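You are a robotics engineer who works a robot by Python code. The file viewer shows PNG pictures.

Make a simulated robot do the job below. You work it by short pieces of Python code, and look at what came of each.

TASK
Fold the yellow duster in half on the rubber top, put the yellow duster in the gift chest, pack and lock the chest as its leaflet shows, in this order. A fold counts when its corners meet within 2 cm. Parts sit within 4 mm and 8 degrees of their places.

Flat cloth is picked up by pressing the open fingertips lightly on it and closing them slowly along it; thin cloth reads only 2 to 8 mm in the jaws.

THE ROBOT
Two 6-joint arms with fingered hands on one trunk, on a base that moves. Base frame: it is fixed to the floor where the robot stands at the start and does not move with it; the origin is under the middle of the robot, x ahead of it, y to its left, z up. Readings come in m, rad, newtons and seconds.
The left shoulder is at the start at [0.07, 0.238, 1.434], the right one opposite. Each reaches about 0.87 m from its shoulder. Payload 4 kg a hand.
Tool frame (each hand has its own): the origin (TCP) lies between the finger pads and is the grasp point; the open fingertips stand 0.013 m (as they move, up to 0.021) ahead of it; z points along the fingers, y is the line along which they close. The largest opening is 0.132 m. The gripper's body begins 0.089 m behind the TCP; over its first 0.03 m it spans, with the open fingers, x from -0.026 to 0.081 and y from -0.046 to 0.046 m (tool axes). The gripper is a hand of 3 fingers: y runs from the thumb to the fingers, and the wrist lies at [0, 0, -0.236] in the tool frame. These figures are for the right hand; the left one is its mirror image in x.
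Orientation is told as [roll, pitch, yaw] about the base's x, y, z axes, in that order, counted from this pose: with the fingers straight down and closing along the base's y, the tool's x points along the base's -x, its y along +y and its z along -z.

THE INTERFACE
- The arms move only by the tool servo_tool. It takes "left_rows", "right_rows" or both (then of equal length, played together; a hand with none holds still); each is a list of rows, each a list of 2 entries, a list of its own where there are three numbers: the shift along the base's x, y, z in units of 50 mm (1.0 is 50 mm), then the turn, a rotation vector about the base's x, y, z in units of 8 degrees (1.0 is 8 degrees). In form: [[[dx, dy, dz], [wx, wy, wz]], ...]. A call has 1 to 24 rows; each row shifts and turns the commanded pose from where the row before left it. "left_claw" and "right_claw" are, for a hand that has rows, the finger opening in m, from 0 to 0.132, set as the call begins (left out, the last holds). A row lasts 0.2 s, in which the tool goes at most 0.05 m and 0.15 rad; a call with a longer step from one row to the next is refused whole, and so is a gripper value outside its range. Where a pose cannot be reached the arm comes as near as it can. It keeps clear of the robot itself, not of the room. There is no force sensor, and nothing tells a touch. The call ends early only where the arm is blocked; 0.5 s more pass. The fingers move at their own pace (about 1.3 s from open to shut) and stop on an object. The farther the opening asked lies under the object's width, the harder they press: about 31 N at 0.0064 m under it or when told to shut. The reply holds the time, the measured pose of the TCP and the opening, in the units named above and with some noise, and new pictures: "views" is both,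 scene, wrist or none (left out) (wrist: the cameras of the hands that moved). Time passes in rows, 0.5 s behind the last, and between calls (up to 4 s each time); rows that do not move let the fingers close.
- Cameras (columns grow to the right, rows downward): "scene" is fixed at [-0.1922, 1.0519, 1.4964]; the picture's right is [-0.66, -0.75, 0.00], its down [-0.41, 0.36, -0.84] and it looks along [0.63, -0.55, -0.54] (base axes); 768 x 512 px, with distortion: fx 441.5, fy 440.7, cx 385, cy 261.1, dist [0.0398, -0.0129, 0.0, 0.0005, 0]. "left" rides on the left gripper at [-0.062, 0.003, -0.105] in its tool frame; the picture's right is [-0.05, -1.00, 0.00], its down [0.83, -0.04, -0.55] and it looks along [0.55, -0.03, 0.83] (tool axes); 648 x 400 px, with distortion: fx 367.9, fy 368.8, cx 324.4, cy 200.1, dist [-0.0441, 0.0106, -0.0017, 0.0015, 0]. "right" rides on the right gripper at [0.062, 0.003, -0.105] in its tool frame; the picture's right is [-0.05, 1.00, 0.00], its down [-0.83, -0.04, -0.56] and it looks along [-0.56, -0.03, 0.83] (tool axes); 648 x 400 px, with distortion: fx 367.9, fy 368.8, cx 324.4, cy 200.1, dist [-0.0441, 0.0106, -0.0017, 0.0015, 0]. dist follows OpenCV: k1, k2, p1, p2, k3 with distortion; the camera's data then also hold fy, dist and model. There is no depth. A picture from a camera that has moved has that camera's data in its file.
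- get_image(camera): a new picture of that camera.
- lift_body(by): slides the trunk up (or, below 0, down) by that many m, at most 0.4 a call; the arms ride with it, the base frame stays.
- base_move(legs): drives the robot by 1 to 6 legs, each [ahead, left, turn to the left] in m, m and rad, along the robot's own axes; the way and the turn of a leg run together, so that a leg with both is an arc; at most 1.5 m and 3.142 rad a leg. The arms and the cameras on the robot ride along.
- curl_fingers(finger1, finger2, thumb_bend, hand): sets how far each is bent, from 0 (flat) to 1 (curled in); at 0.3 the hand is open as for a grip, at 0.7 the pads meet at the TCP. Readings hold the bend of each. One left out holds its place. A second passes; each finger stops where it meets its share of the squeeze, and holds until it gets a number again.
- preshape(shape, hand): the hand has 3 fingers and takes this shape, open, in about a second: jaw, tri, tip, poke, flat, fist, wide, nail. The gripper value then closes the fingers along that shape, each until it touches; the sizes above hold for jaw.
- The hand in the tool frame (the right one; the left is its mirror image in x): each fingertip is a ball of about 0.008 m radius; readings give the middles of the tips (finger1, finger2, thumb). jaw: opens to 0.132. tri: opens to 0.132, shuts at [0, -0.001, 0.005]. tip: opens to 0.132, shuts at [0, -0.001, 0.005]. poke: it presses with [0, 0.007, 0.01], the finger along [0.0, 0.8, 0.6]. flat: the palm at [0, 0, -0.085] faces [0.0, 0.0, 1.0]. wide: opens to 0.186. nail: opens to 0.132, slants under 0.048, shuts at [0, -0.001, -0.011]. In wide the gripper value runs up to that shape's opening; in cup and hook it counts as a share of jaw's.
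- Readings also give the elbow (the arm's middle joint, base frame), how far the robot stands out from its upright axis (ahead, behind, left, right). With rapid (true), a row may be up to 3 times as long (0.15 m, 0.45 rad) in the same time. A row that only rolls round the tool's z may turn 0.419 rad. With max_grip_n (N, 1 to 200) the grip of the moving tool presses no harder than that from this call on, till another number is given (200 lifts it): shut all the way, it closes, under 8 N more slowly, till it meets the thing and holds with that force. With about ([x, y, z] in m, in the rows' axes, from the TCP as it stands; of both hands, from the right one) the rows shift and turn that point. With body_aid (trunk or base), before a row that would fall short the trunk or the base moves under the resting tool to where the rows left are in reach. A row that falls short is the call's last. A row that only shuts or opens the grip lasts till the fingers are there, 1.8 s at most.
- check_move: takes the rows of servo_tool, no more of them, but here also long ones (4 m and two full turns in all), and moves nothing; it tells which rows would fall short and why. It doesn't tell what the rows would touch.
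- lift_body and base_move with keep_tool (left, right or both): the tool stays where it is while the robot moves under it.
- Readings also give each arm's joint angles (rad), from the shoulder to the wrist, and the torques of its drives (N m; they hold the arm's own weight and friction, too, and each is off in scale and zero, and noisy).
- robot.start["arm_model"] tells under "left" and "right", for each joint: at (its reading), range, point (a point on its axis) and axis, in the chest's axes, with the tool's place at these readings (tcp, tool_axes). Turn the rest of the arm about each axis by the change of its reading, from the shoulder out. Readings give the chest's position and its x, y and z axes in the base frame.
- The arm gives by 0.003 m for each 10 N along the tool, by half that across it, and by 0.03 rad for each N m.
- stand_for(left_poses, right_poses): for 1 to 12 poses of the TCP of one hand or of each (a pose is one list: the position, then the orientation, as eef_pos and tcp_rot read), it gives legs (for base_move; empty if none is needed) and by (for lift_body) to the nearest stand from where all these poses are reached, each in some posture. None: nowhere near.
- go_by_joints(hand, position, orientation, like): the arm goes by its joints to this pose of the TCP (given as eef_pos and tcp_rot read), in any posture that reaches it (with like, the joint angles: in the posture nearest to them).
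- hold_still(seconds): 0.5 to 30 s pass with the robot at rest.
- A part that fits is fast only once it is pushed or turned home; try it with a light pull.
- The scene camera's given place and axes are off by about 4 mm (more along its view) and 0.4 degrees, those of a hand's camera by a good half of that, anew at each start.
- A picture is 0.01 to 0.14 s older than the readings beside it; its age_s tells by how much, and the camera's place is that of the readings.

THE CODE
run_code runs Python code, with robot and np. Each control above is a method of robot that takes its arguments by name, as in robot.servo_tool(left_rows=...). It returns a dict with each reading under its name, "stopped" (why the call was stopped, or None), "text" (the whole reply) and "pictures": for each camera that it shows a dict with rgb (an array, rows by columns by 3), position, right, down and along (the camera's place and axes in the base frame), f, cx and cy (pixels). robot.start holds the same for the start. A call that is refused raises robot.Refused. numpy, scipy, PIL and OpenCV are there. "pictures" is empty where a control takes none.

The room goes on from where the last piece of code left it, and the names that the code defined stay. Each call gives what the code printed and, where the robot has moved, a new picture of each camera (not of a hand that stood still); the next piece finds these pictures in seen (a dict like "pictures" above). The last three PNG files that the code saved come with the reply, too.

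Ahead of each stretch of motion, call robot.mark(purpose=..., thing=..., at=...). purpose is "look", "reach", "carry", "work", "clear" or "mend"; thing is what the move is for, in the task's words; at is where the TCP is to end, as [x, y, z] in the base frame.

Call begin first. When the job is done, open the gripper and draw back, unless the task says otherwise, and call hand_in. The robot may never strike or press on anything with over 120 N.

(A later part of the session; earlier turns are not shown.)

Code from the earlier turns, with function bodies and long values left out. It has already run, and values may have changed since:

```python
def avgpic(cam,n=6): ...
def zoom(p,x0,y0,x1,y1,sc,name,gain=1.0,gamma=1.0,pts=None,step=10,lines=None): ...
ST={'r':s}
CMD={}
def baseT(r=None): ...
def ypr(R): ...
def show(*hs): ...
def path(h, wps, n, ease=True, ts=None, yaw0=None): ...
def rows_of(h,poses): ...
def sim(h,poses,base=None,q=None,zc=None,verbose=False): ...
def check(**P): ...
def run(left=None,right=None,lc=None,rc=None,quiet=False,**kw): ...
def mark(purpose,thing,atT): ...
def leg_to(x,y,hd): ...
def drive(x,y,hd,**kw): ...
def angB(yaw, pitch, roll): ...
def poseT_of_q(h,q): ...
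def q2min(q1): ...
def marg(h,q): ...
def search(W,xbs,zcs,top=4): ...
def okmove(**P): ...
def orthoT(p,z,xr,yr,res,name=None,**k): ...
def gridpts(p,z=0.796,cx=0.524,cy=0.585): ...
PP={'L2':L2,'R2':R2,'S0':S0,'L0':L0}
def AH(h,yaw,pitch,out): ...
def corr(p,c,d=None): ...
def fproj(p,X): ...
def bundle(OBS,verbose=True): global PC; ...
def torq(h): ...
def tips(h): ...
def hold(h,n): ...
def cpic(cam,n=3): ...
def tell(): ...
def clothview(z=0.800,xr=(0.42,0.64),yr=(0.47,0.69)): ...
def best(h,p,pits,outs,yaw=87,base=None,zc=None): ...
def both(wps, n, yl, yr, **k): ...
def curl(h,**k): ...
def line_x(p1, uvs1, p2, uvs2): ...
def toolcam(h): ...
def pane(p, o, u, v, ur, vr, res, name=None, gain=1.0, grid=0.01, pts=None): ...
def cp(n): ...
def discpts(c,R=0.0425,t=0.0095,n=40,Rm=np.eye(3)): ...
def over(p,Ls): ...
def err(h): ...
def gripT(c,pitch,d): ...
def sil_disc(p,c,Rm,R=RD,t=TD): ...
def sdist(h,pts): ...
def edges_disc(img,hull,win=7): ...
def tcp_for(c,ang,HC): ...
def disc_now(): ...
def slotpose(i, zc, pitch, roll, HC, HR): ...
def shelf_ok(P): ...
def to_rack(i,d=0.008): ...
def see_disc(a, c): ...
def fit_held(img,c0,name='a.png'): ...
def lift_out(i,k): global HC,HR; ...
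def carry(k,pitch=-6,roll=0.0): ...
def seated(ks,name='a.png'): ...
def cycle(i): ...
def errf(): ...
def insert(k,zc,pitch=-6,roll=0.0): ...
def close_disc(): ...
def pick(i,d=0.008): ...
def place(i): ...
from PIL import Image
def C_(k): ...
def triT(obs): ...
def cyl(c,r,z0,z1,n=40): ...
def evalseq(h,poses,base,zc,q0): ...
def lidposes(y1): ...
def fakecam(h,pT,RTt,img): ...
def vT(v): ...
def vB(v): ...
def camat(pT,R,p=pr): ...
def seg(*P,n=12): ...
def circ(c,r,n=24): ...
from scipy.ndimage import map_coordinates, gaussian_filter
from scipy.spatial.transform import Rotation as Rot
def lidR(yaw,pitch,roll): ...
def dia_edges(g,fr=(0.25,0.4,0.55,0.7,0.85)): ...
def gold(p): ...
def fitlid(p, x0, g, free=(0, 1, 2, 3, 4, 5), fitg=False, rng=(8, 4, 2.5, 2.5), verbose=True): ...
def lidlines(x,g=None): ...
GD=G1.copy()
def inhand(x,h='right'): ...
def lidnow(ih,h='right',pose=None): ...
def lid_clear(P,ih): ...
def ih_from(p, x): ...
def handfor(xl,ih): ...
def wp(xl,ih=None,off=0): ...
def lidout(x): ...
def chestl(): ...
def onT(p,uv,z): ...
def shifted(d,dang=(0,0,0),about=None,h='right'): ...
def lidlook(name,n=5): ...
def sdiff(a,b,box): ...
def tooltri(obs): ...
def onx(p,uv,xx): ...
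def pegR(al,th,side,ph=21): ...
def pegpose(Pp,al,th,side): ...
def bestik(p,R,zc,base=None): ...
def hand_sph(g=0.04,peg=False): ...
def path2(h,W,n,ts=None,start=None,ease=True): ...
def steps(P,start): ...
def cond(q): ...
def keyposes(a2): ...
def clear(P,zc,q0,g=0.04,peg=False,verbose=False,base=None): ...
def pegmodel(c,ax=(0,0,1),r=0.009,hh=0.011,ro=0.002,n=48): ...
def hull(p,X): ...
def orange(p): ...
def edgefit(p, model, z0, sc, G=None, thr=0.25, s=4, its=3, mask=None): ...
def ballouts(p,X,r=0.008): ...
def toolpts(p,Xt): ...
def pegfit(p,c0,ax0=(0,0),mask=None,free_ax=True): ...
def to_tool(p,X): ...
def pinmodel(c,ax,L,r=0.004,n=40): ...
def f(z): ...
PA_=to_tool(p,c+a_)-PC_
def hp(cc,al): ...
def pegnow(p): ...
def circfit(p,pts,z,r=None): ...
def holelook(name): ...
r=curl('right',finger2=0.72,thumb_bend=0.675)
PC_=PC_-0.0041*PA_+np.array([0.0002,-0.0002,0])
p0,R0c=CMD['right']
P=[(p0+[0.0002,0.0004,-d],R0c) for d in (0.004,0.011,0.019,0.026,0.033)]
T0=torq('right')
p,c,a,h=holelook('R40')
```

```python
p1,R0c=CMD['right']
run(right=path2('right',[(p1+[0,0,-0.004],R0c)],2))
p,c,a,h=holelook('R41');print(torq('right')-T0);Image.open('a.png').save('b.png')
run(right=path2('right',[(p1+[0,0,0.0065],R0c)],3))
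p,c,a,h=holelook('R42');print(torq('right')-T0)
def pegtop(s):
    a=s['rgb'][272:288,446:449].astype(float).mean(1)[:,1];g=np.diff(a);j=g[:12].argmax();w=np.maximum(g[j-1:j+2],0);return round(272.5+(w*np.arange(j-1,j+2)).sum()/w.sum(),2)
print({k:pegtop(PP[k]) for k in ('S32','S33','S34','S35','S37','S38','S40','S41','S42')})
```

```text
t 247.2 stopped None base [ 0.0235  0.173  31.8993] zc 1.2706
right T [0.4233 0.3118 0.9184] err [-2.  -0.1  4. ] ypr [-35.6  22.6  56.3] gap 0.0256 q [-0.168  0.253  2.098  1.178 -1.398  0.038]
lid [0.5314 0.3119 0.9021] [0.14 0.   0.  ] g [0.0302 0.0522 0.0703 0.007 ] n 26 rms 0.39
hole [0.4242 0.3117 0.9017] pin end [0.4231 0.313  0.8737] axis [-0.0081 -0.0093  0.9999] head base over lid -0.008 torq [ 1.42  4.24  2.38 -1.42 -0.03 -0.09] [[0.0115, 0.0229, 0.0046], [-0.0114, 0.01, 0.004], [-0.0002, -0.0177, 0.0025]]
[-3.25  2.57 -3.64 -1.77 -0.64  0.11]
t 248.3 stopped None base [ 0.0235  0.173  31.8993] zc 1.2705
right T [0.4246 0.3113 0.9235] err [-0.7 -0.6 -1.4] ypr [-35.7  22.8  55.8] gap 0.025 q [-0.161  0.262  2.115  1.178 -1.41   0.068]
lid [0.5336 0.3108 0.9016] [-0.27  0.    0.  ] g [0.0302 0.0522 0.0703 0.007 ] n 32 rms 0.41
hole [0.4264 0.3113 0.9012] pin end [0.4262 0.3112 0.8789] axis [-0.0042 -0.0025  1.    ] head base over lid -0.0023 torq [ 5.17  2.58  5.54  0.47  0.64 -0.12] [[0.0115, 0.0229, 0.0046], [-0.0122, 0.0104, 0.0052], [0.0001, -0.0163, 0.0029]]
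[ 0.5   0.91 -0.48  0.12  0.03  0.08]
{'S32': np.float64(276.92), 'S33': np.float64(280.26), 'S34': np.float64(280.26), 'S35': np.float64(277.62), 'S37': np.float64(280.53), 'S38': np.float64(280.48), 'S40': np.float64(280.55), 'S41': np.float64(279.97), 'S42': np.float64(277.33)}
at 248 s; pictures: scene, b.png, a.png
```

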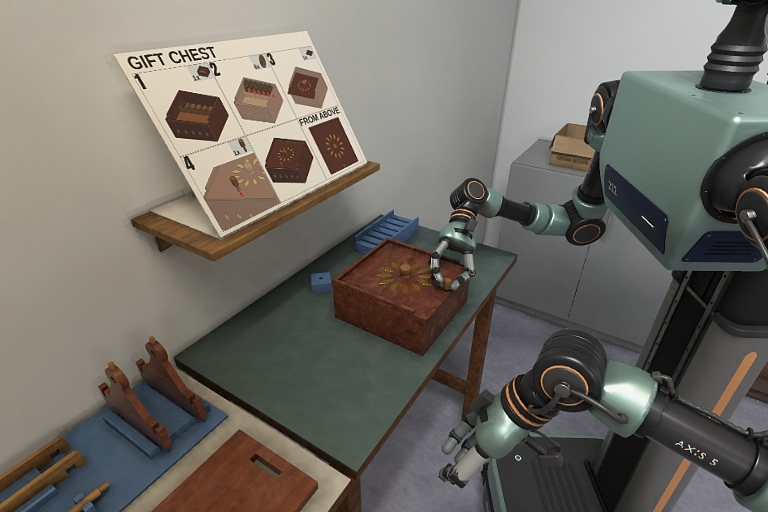

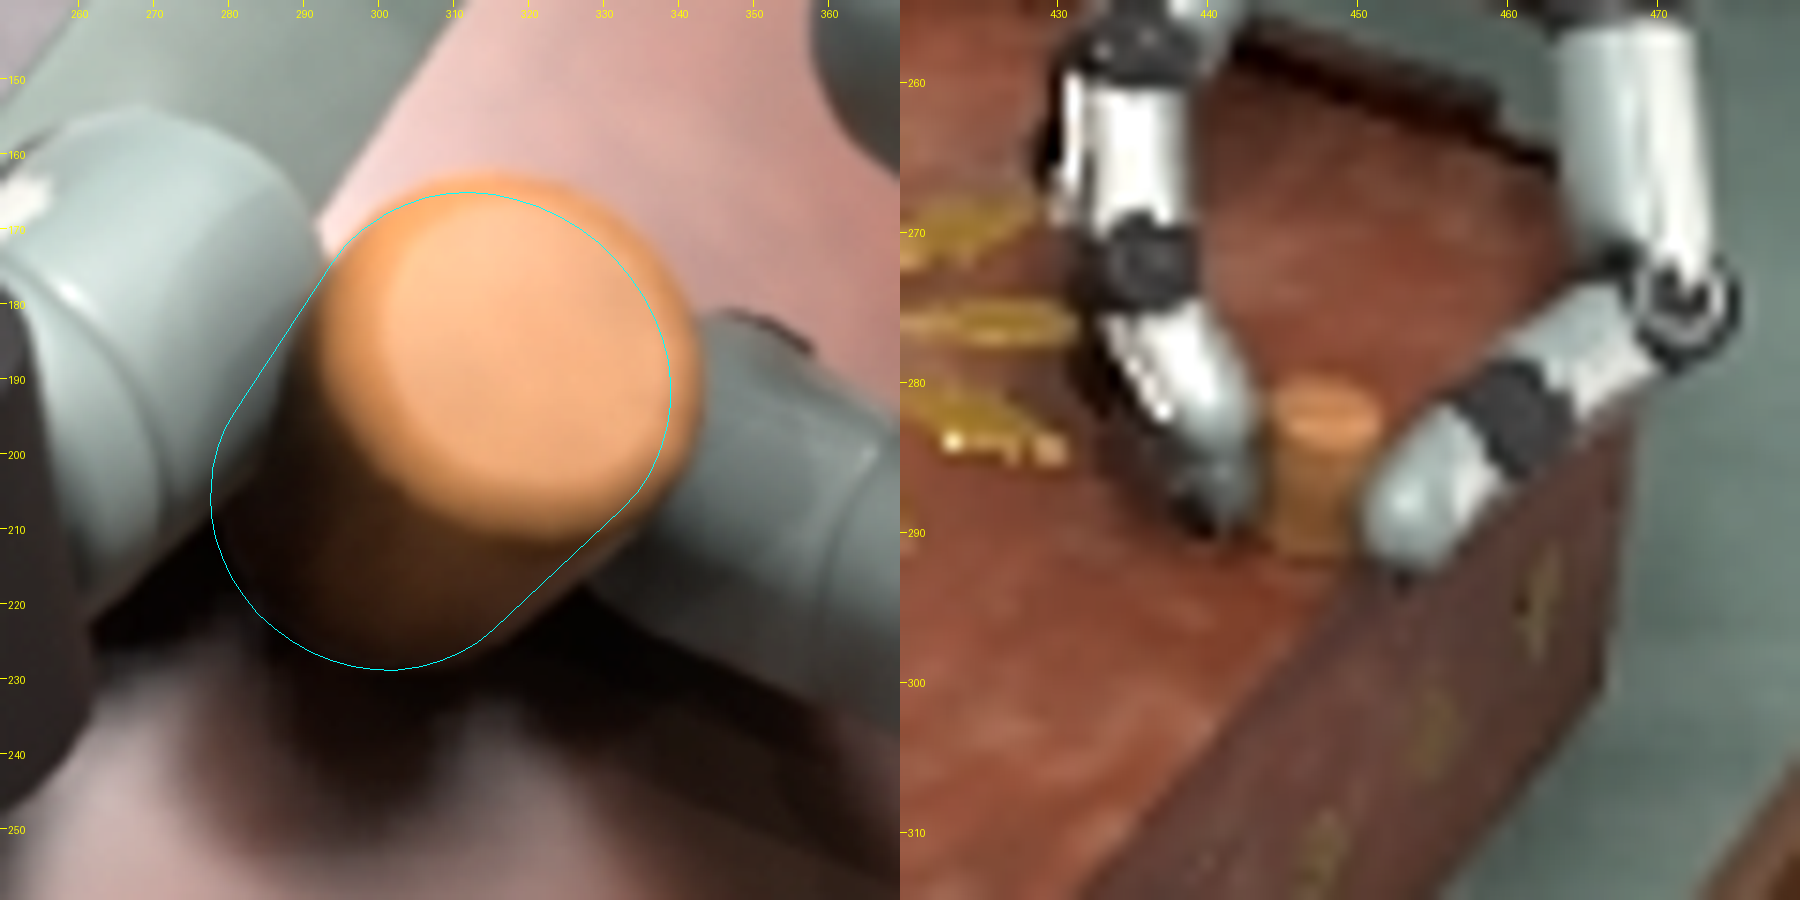

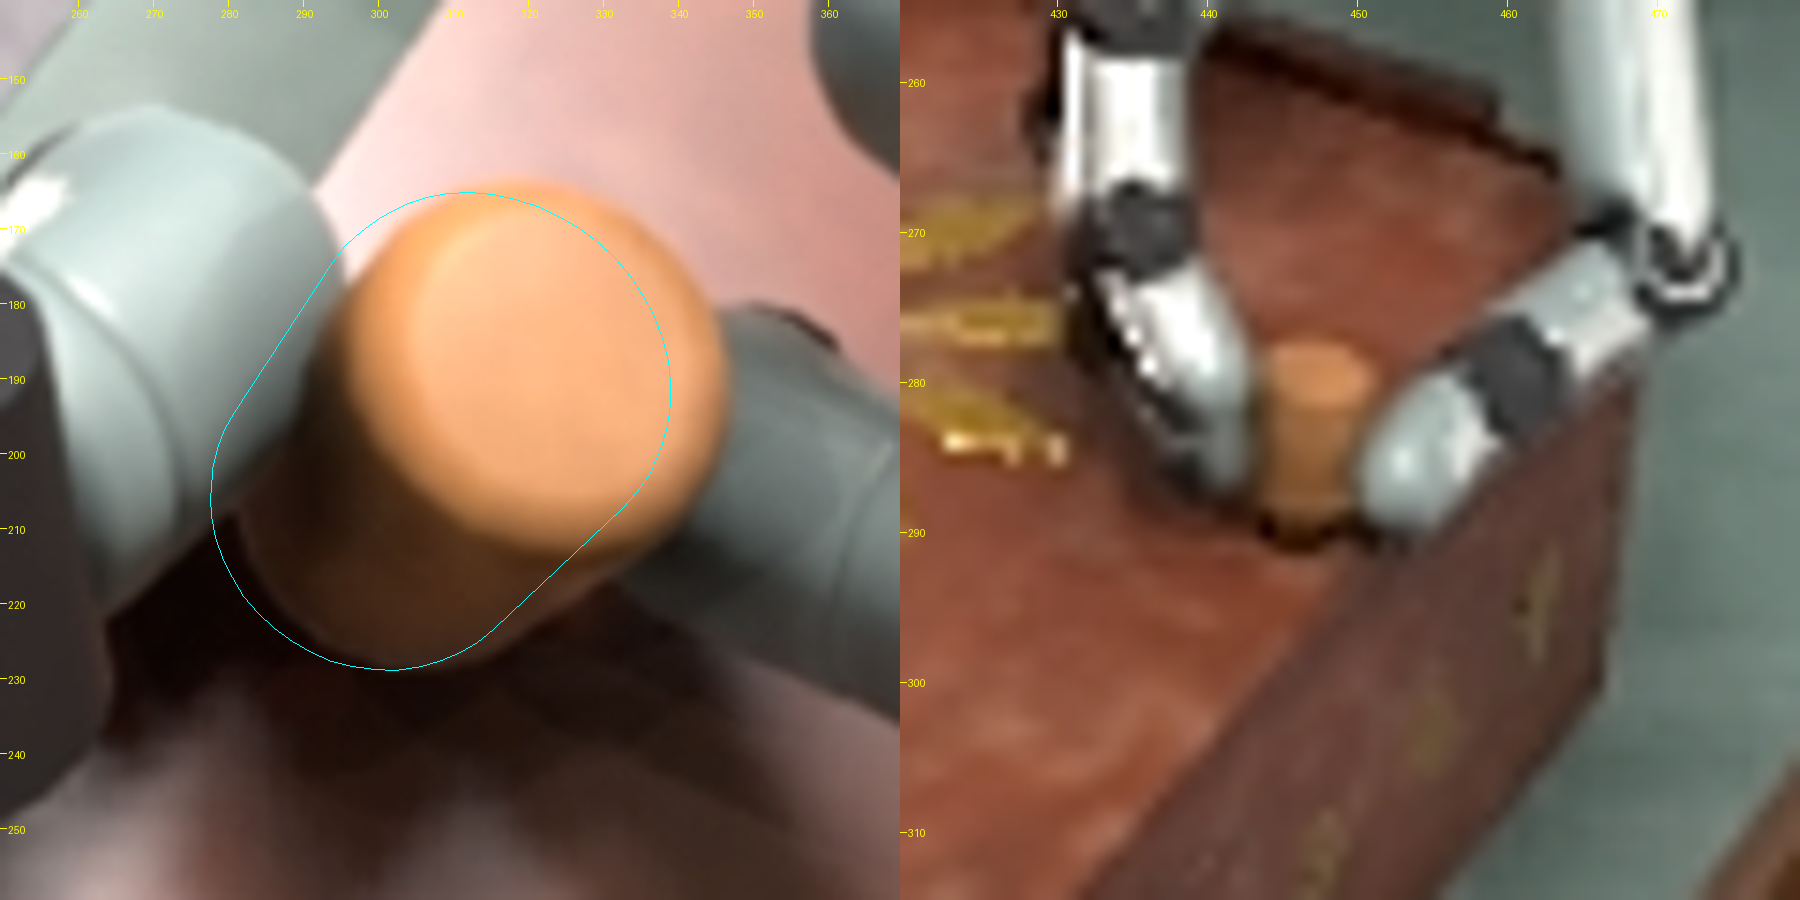

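```python
p1,R0c=CMD['right']
mark('work','peg',p1+[0,0,-0.0072])
run(right=path2('right',[(p1+[0,0,-0.0072],R0c)],3))
p2,_=CMD['right'];qR=np.array(ST['r']['right_joint angles'])
END=(p2+[0.03,-0.075,0.115],Rot.from_rotvec(np.radians([-14,0,0])).as_matrix()@R0c)
P=[CMD['right']]*2+path2('right',[(p2+[0.001,-0.004,0.03],R0c),END],8,ts=[0.33,1.0])
print(steps(P,CMD['right']));clear(P[4:],1.271,qR,g=0.04);ok=okmove(right=P);print(ok)
s=cpic('scene',6);print(pegtop(s))
if ok:
    mark('clear','peg',END[0]);run(right=P,rc=0.042)
    PP['S43']=avgpic('scene',10);s=C_('S43');print('peg top',pegtop(s));zoom(s,300,220,500,365,7,'a.png',gain=1.6,step=10)
    PP['R43']=avgpic('right',8);zoom(C_('R43'),0,0,648,400,2.5,'b.png',gain=1.4,step=20)
```

```text
t 249.2 stopped None base [ 0.0235  0.173  31.8993] zc 1.2706
right T [0.4243 0.3116 0.9186] err [-1.  -0.3  0.9] ypr [-35.7  22.8  55.9] gap 0.0241 q [-0.166  0.257  2.101  1.176 -1.403  0.049]
(np.float64(0.029), 0.07)
margin (0.22, 4) {'chest': (0.023, 0, 10)} q [ 0.05  0.86  2.3   1.52 -1.43  0.56]
True
279.48
t 253.2 stopped None base [ 0.0235  0.173  31.8993] zc 1.2717
right T [0.4534 0.2356 1.0317] err [-1.9 -1.3 -1. ] ypr [-43.3  17.2  43. ] gap 0.0419 q [ 0.044  0.846  2.313  1.508 -1.428  0.565]
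peg top 280.24
at 253 s; pictures: scene, right, a.png, b.png
```

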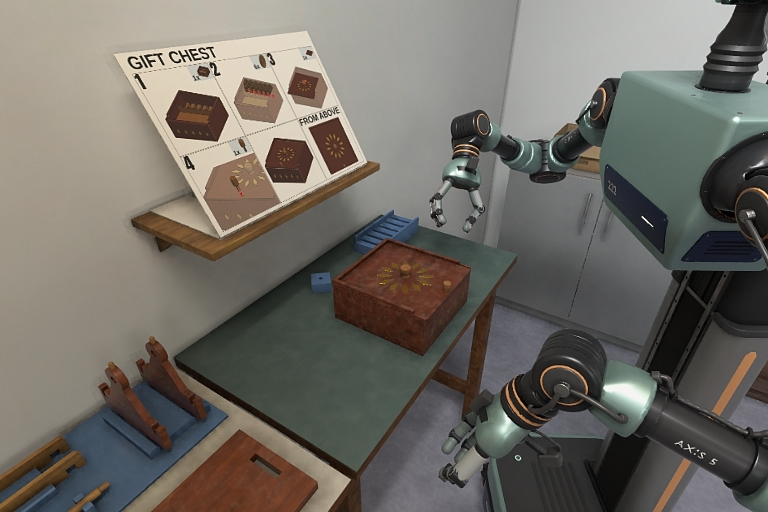

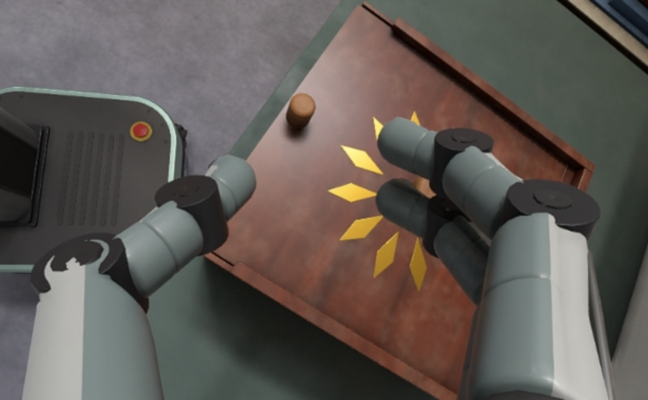

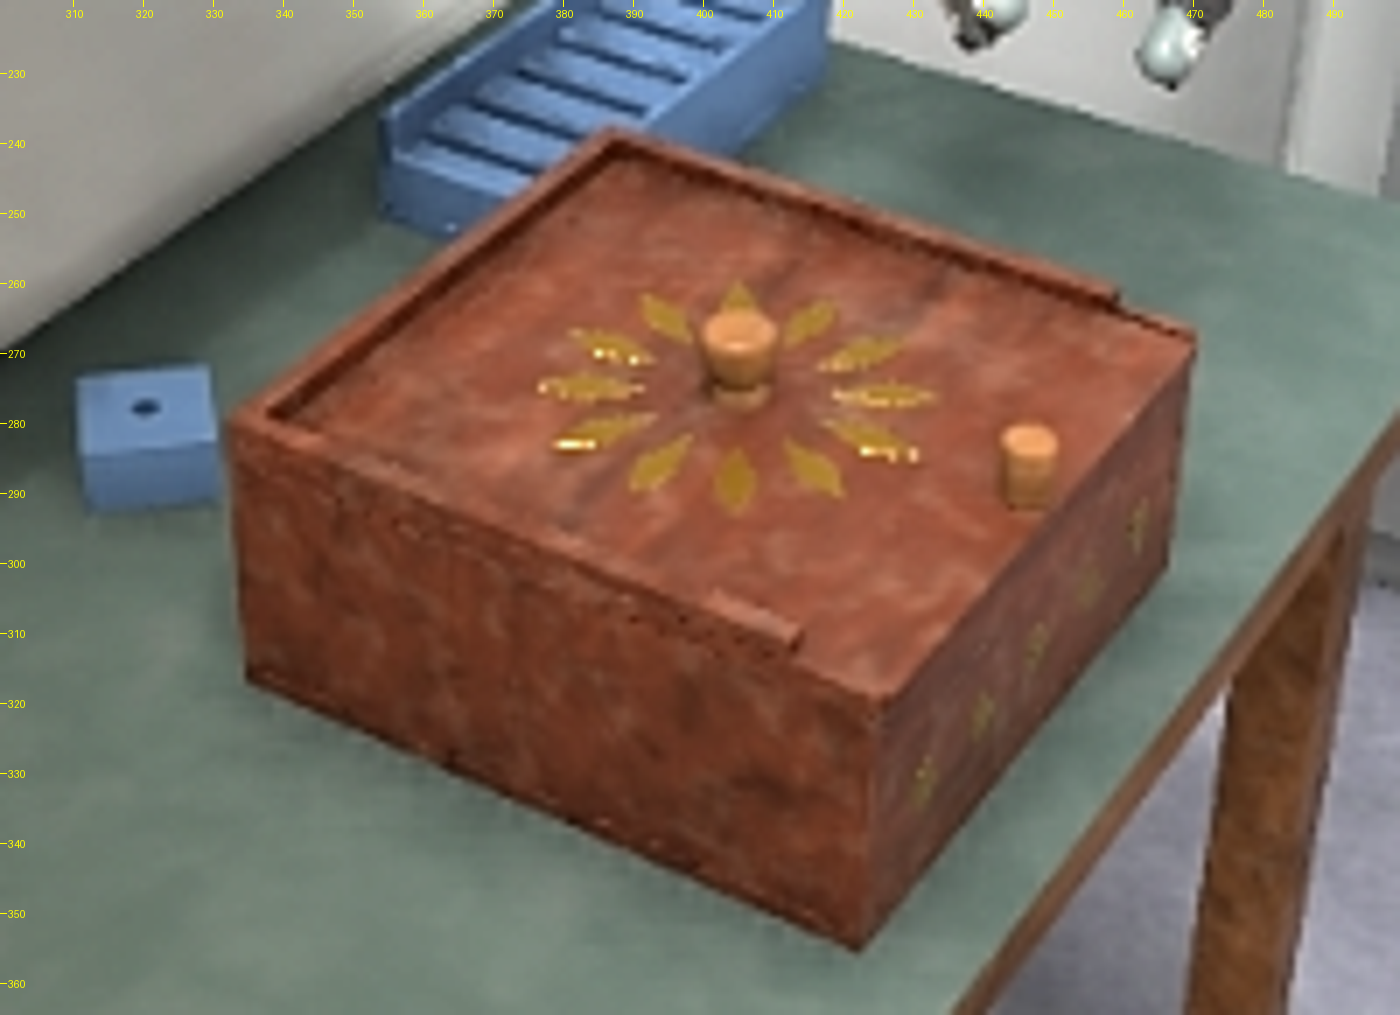

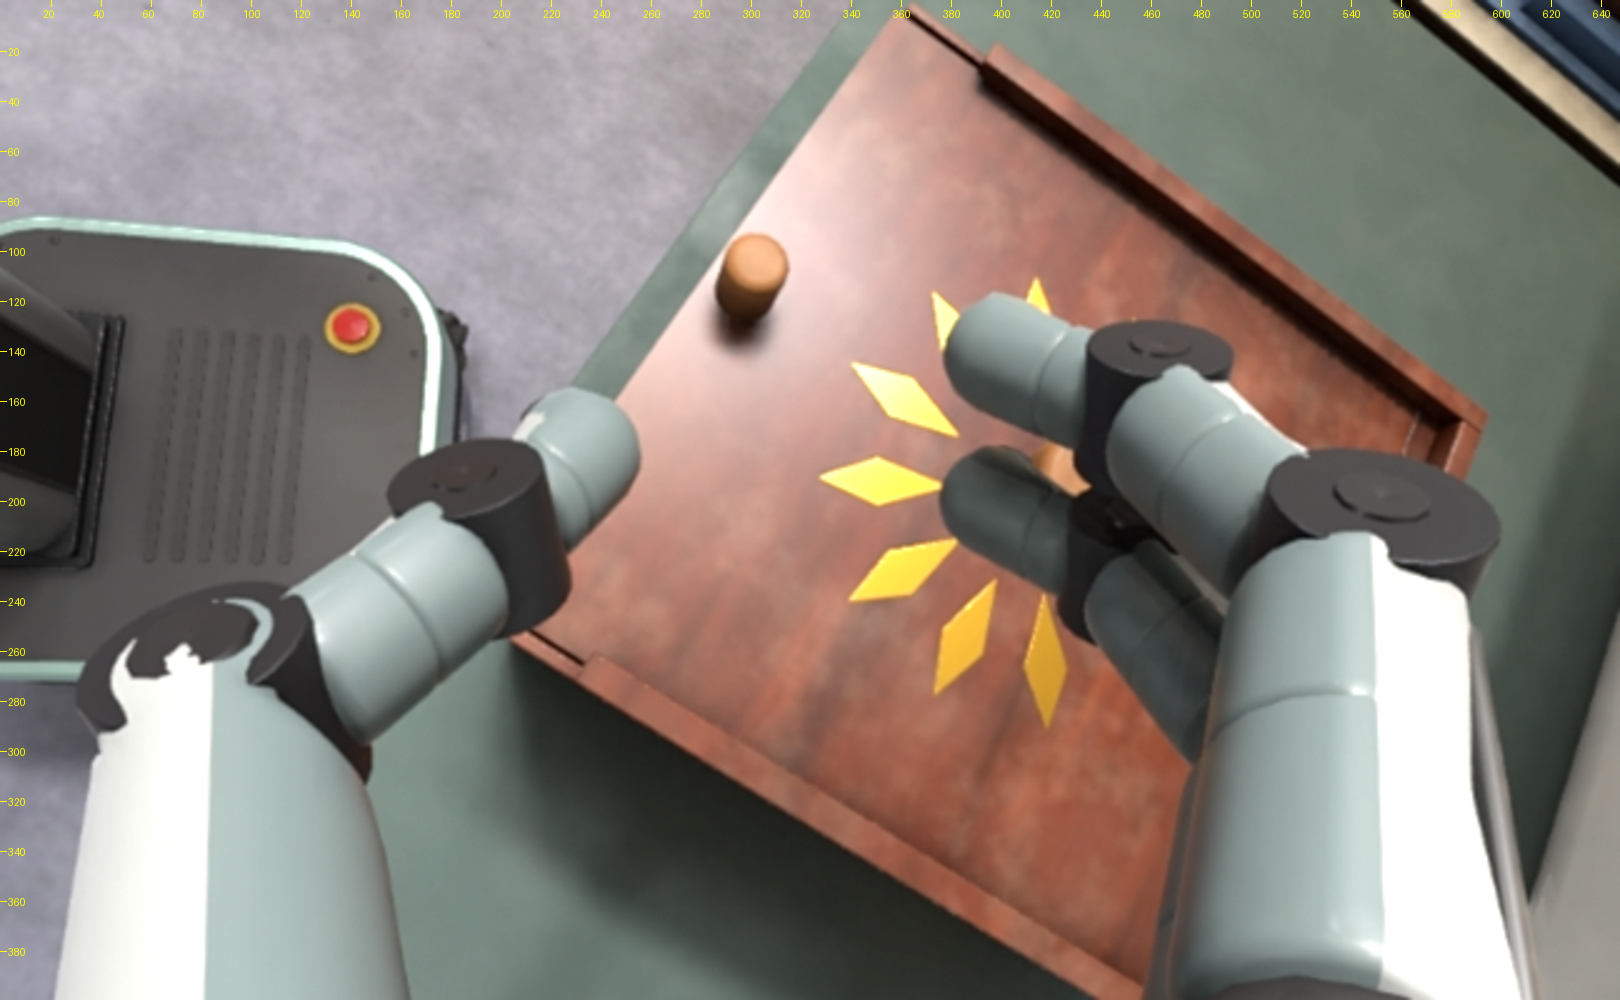

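```python
p=C_('R43');xl,_=fitlid(p,(0.5325,0.3117,0.9015,0,0,0),GD,free=(0,1,2,3));h=xl[:3]+lidR(*xl[3:])@np.array([-0.107,0,-0.0004])
c0=h+[0,0,0.0112];print('hole',h)
Gg=gaussian_filter(p['rgb'].astype(float)[...,2],0.4)
zoom(p,270,80,330,145,14,'a.png',gain=1.3,step=10,lines=[hull(p,pegmodel(c0,(0,0,1),r=0.0089,hh=0.0112))[0]]);A=Image.open('a.png').copy()
s=C_('S43');hs=onT(C_('S22'),(445.5,290.0),0.9015)
zoom(s,434,272,458,298,35,'a.png',gain=1.5,step=5,lines=[hull(s,pegmodel(hs+[0,0,0.0112],(0,0,1),r=0.009,hh=0.0112))[0]]);Bm=Image.open('a.png').copy()
W=Image.new('RGB',(1690,910));W.paste(A,(0,0));W.paste(Bm,(850,0));W.save('a.png')
print('lid shift px since closing',sdiff(PP['S22'],PP['S43'],(376,272,432,296)))
W=Image.new('RGB',(1536,512));W.paste(Image.fromarray(PP['S0']['rgb']),(0,0));W.paste(Image.fromarray(PP['S43']['rgb']),(768,0));W.save('b.png')
for nm,b in (('rack',(352,212,420,240)),('chest',(326,305,380,345)),('neighbour',(80,330,230,470)),('leaflet',(130,40,340,220))):
    print(nm,sdiff(PP['S0'],PP['S43'],b))
```

```text
lid [0.5331 0.3119 0.9027] [0.01 0.   0.  ] g [0.0302 0.0522 0.0703 0.007 ] n 77 rms 0.12
hole [0.4261 0.3119 0.9023]
lid shift px since closing [ 0.1  -0.05]
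rack [-0.2  -0.17]
chest [ 0.24 -0.14]
neighbour [ 0.   -0.01]
leaflet [ 0. -0.]
at 253 s; pictures: a.png, b.png
```

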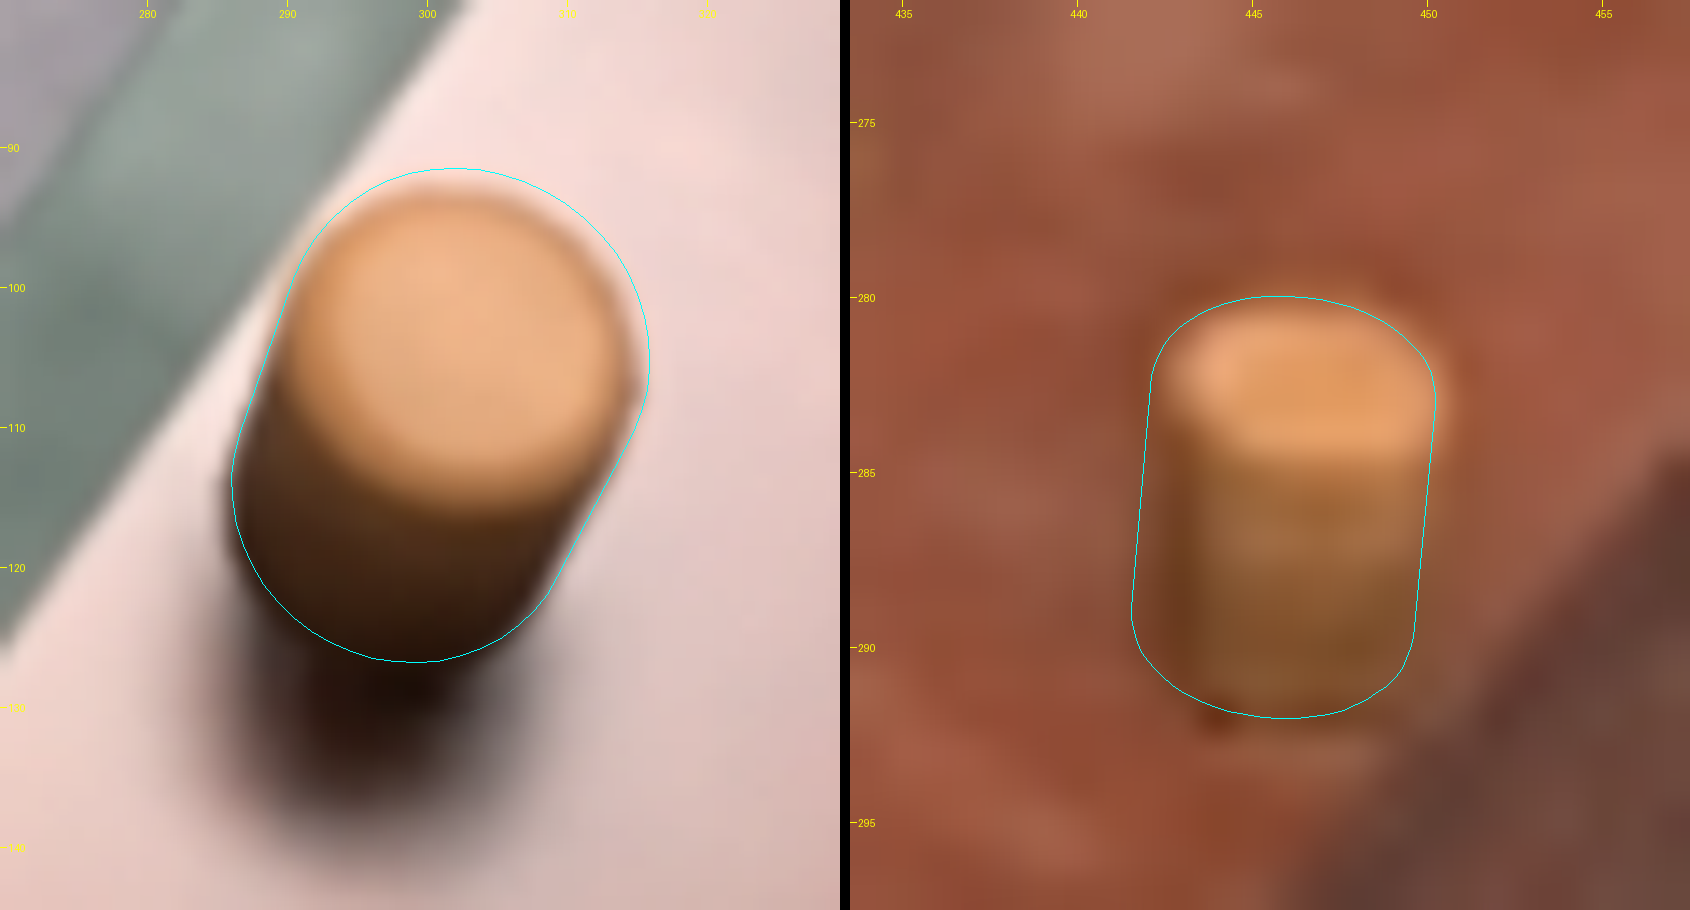

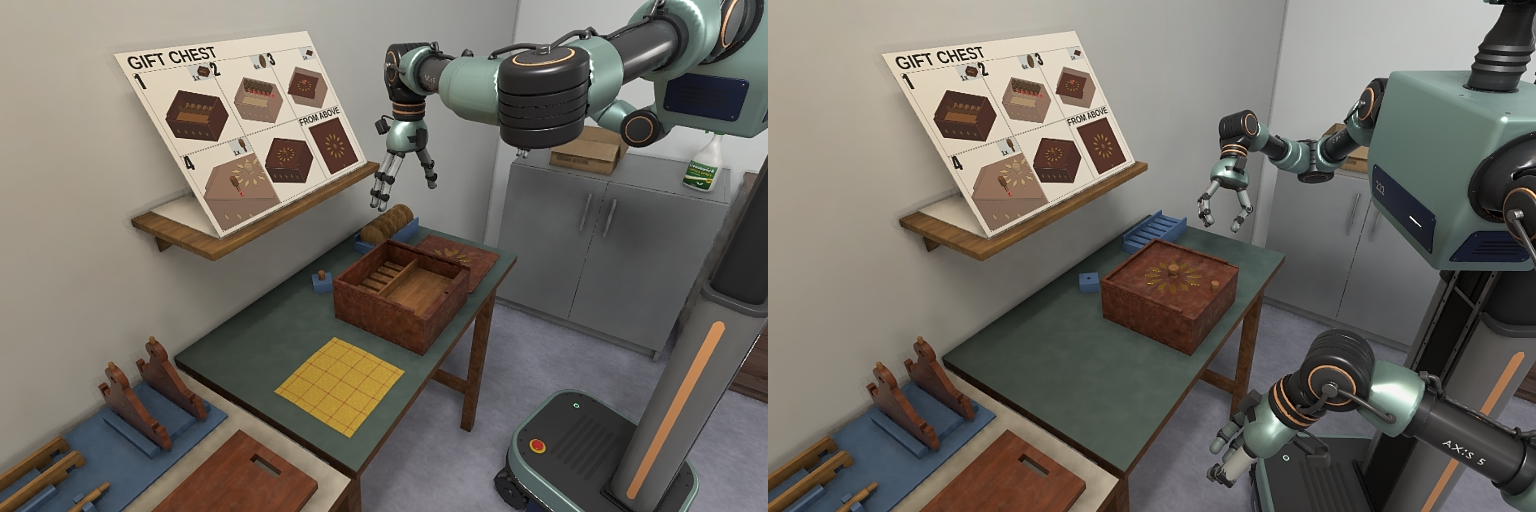

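Request:
hand_in()

```text
Handed in.
```

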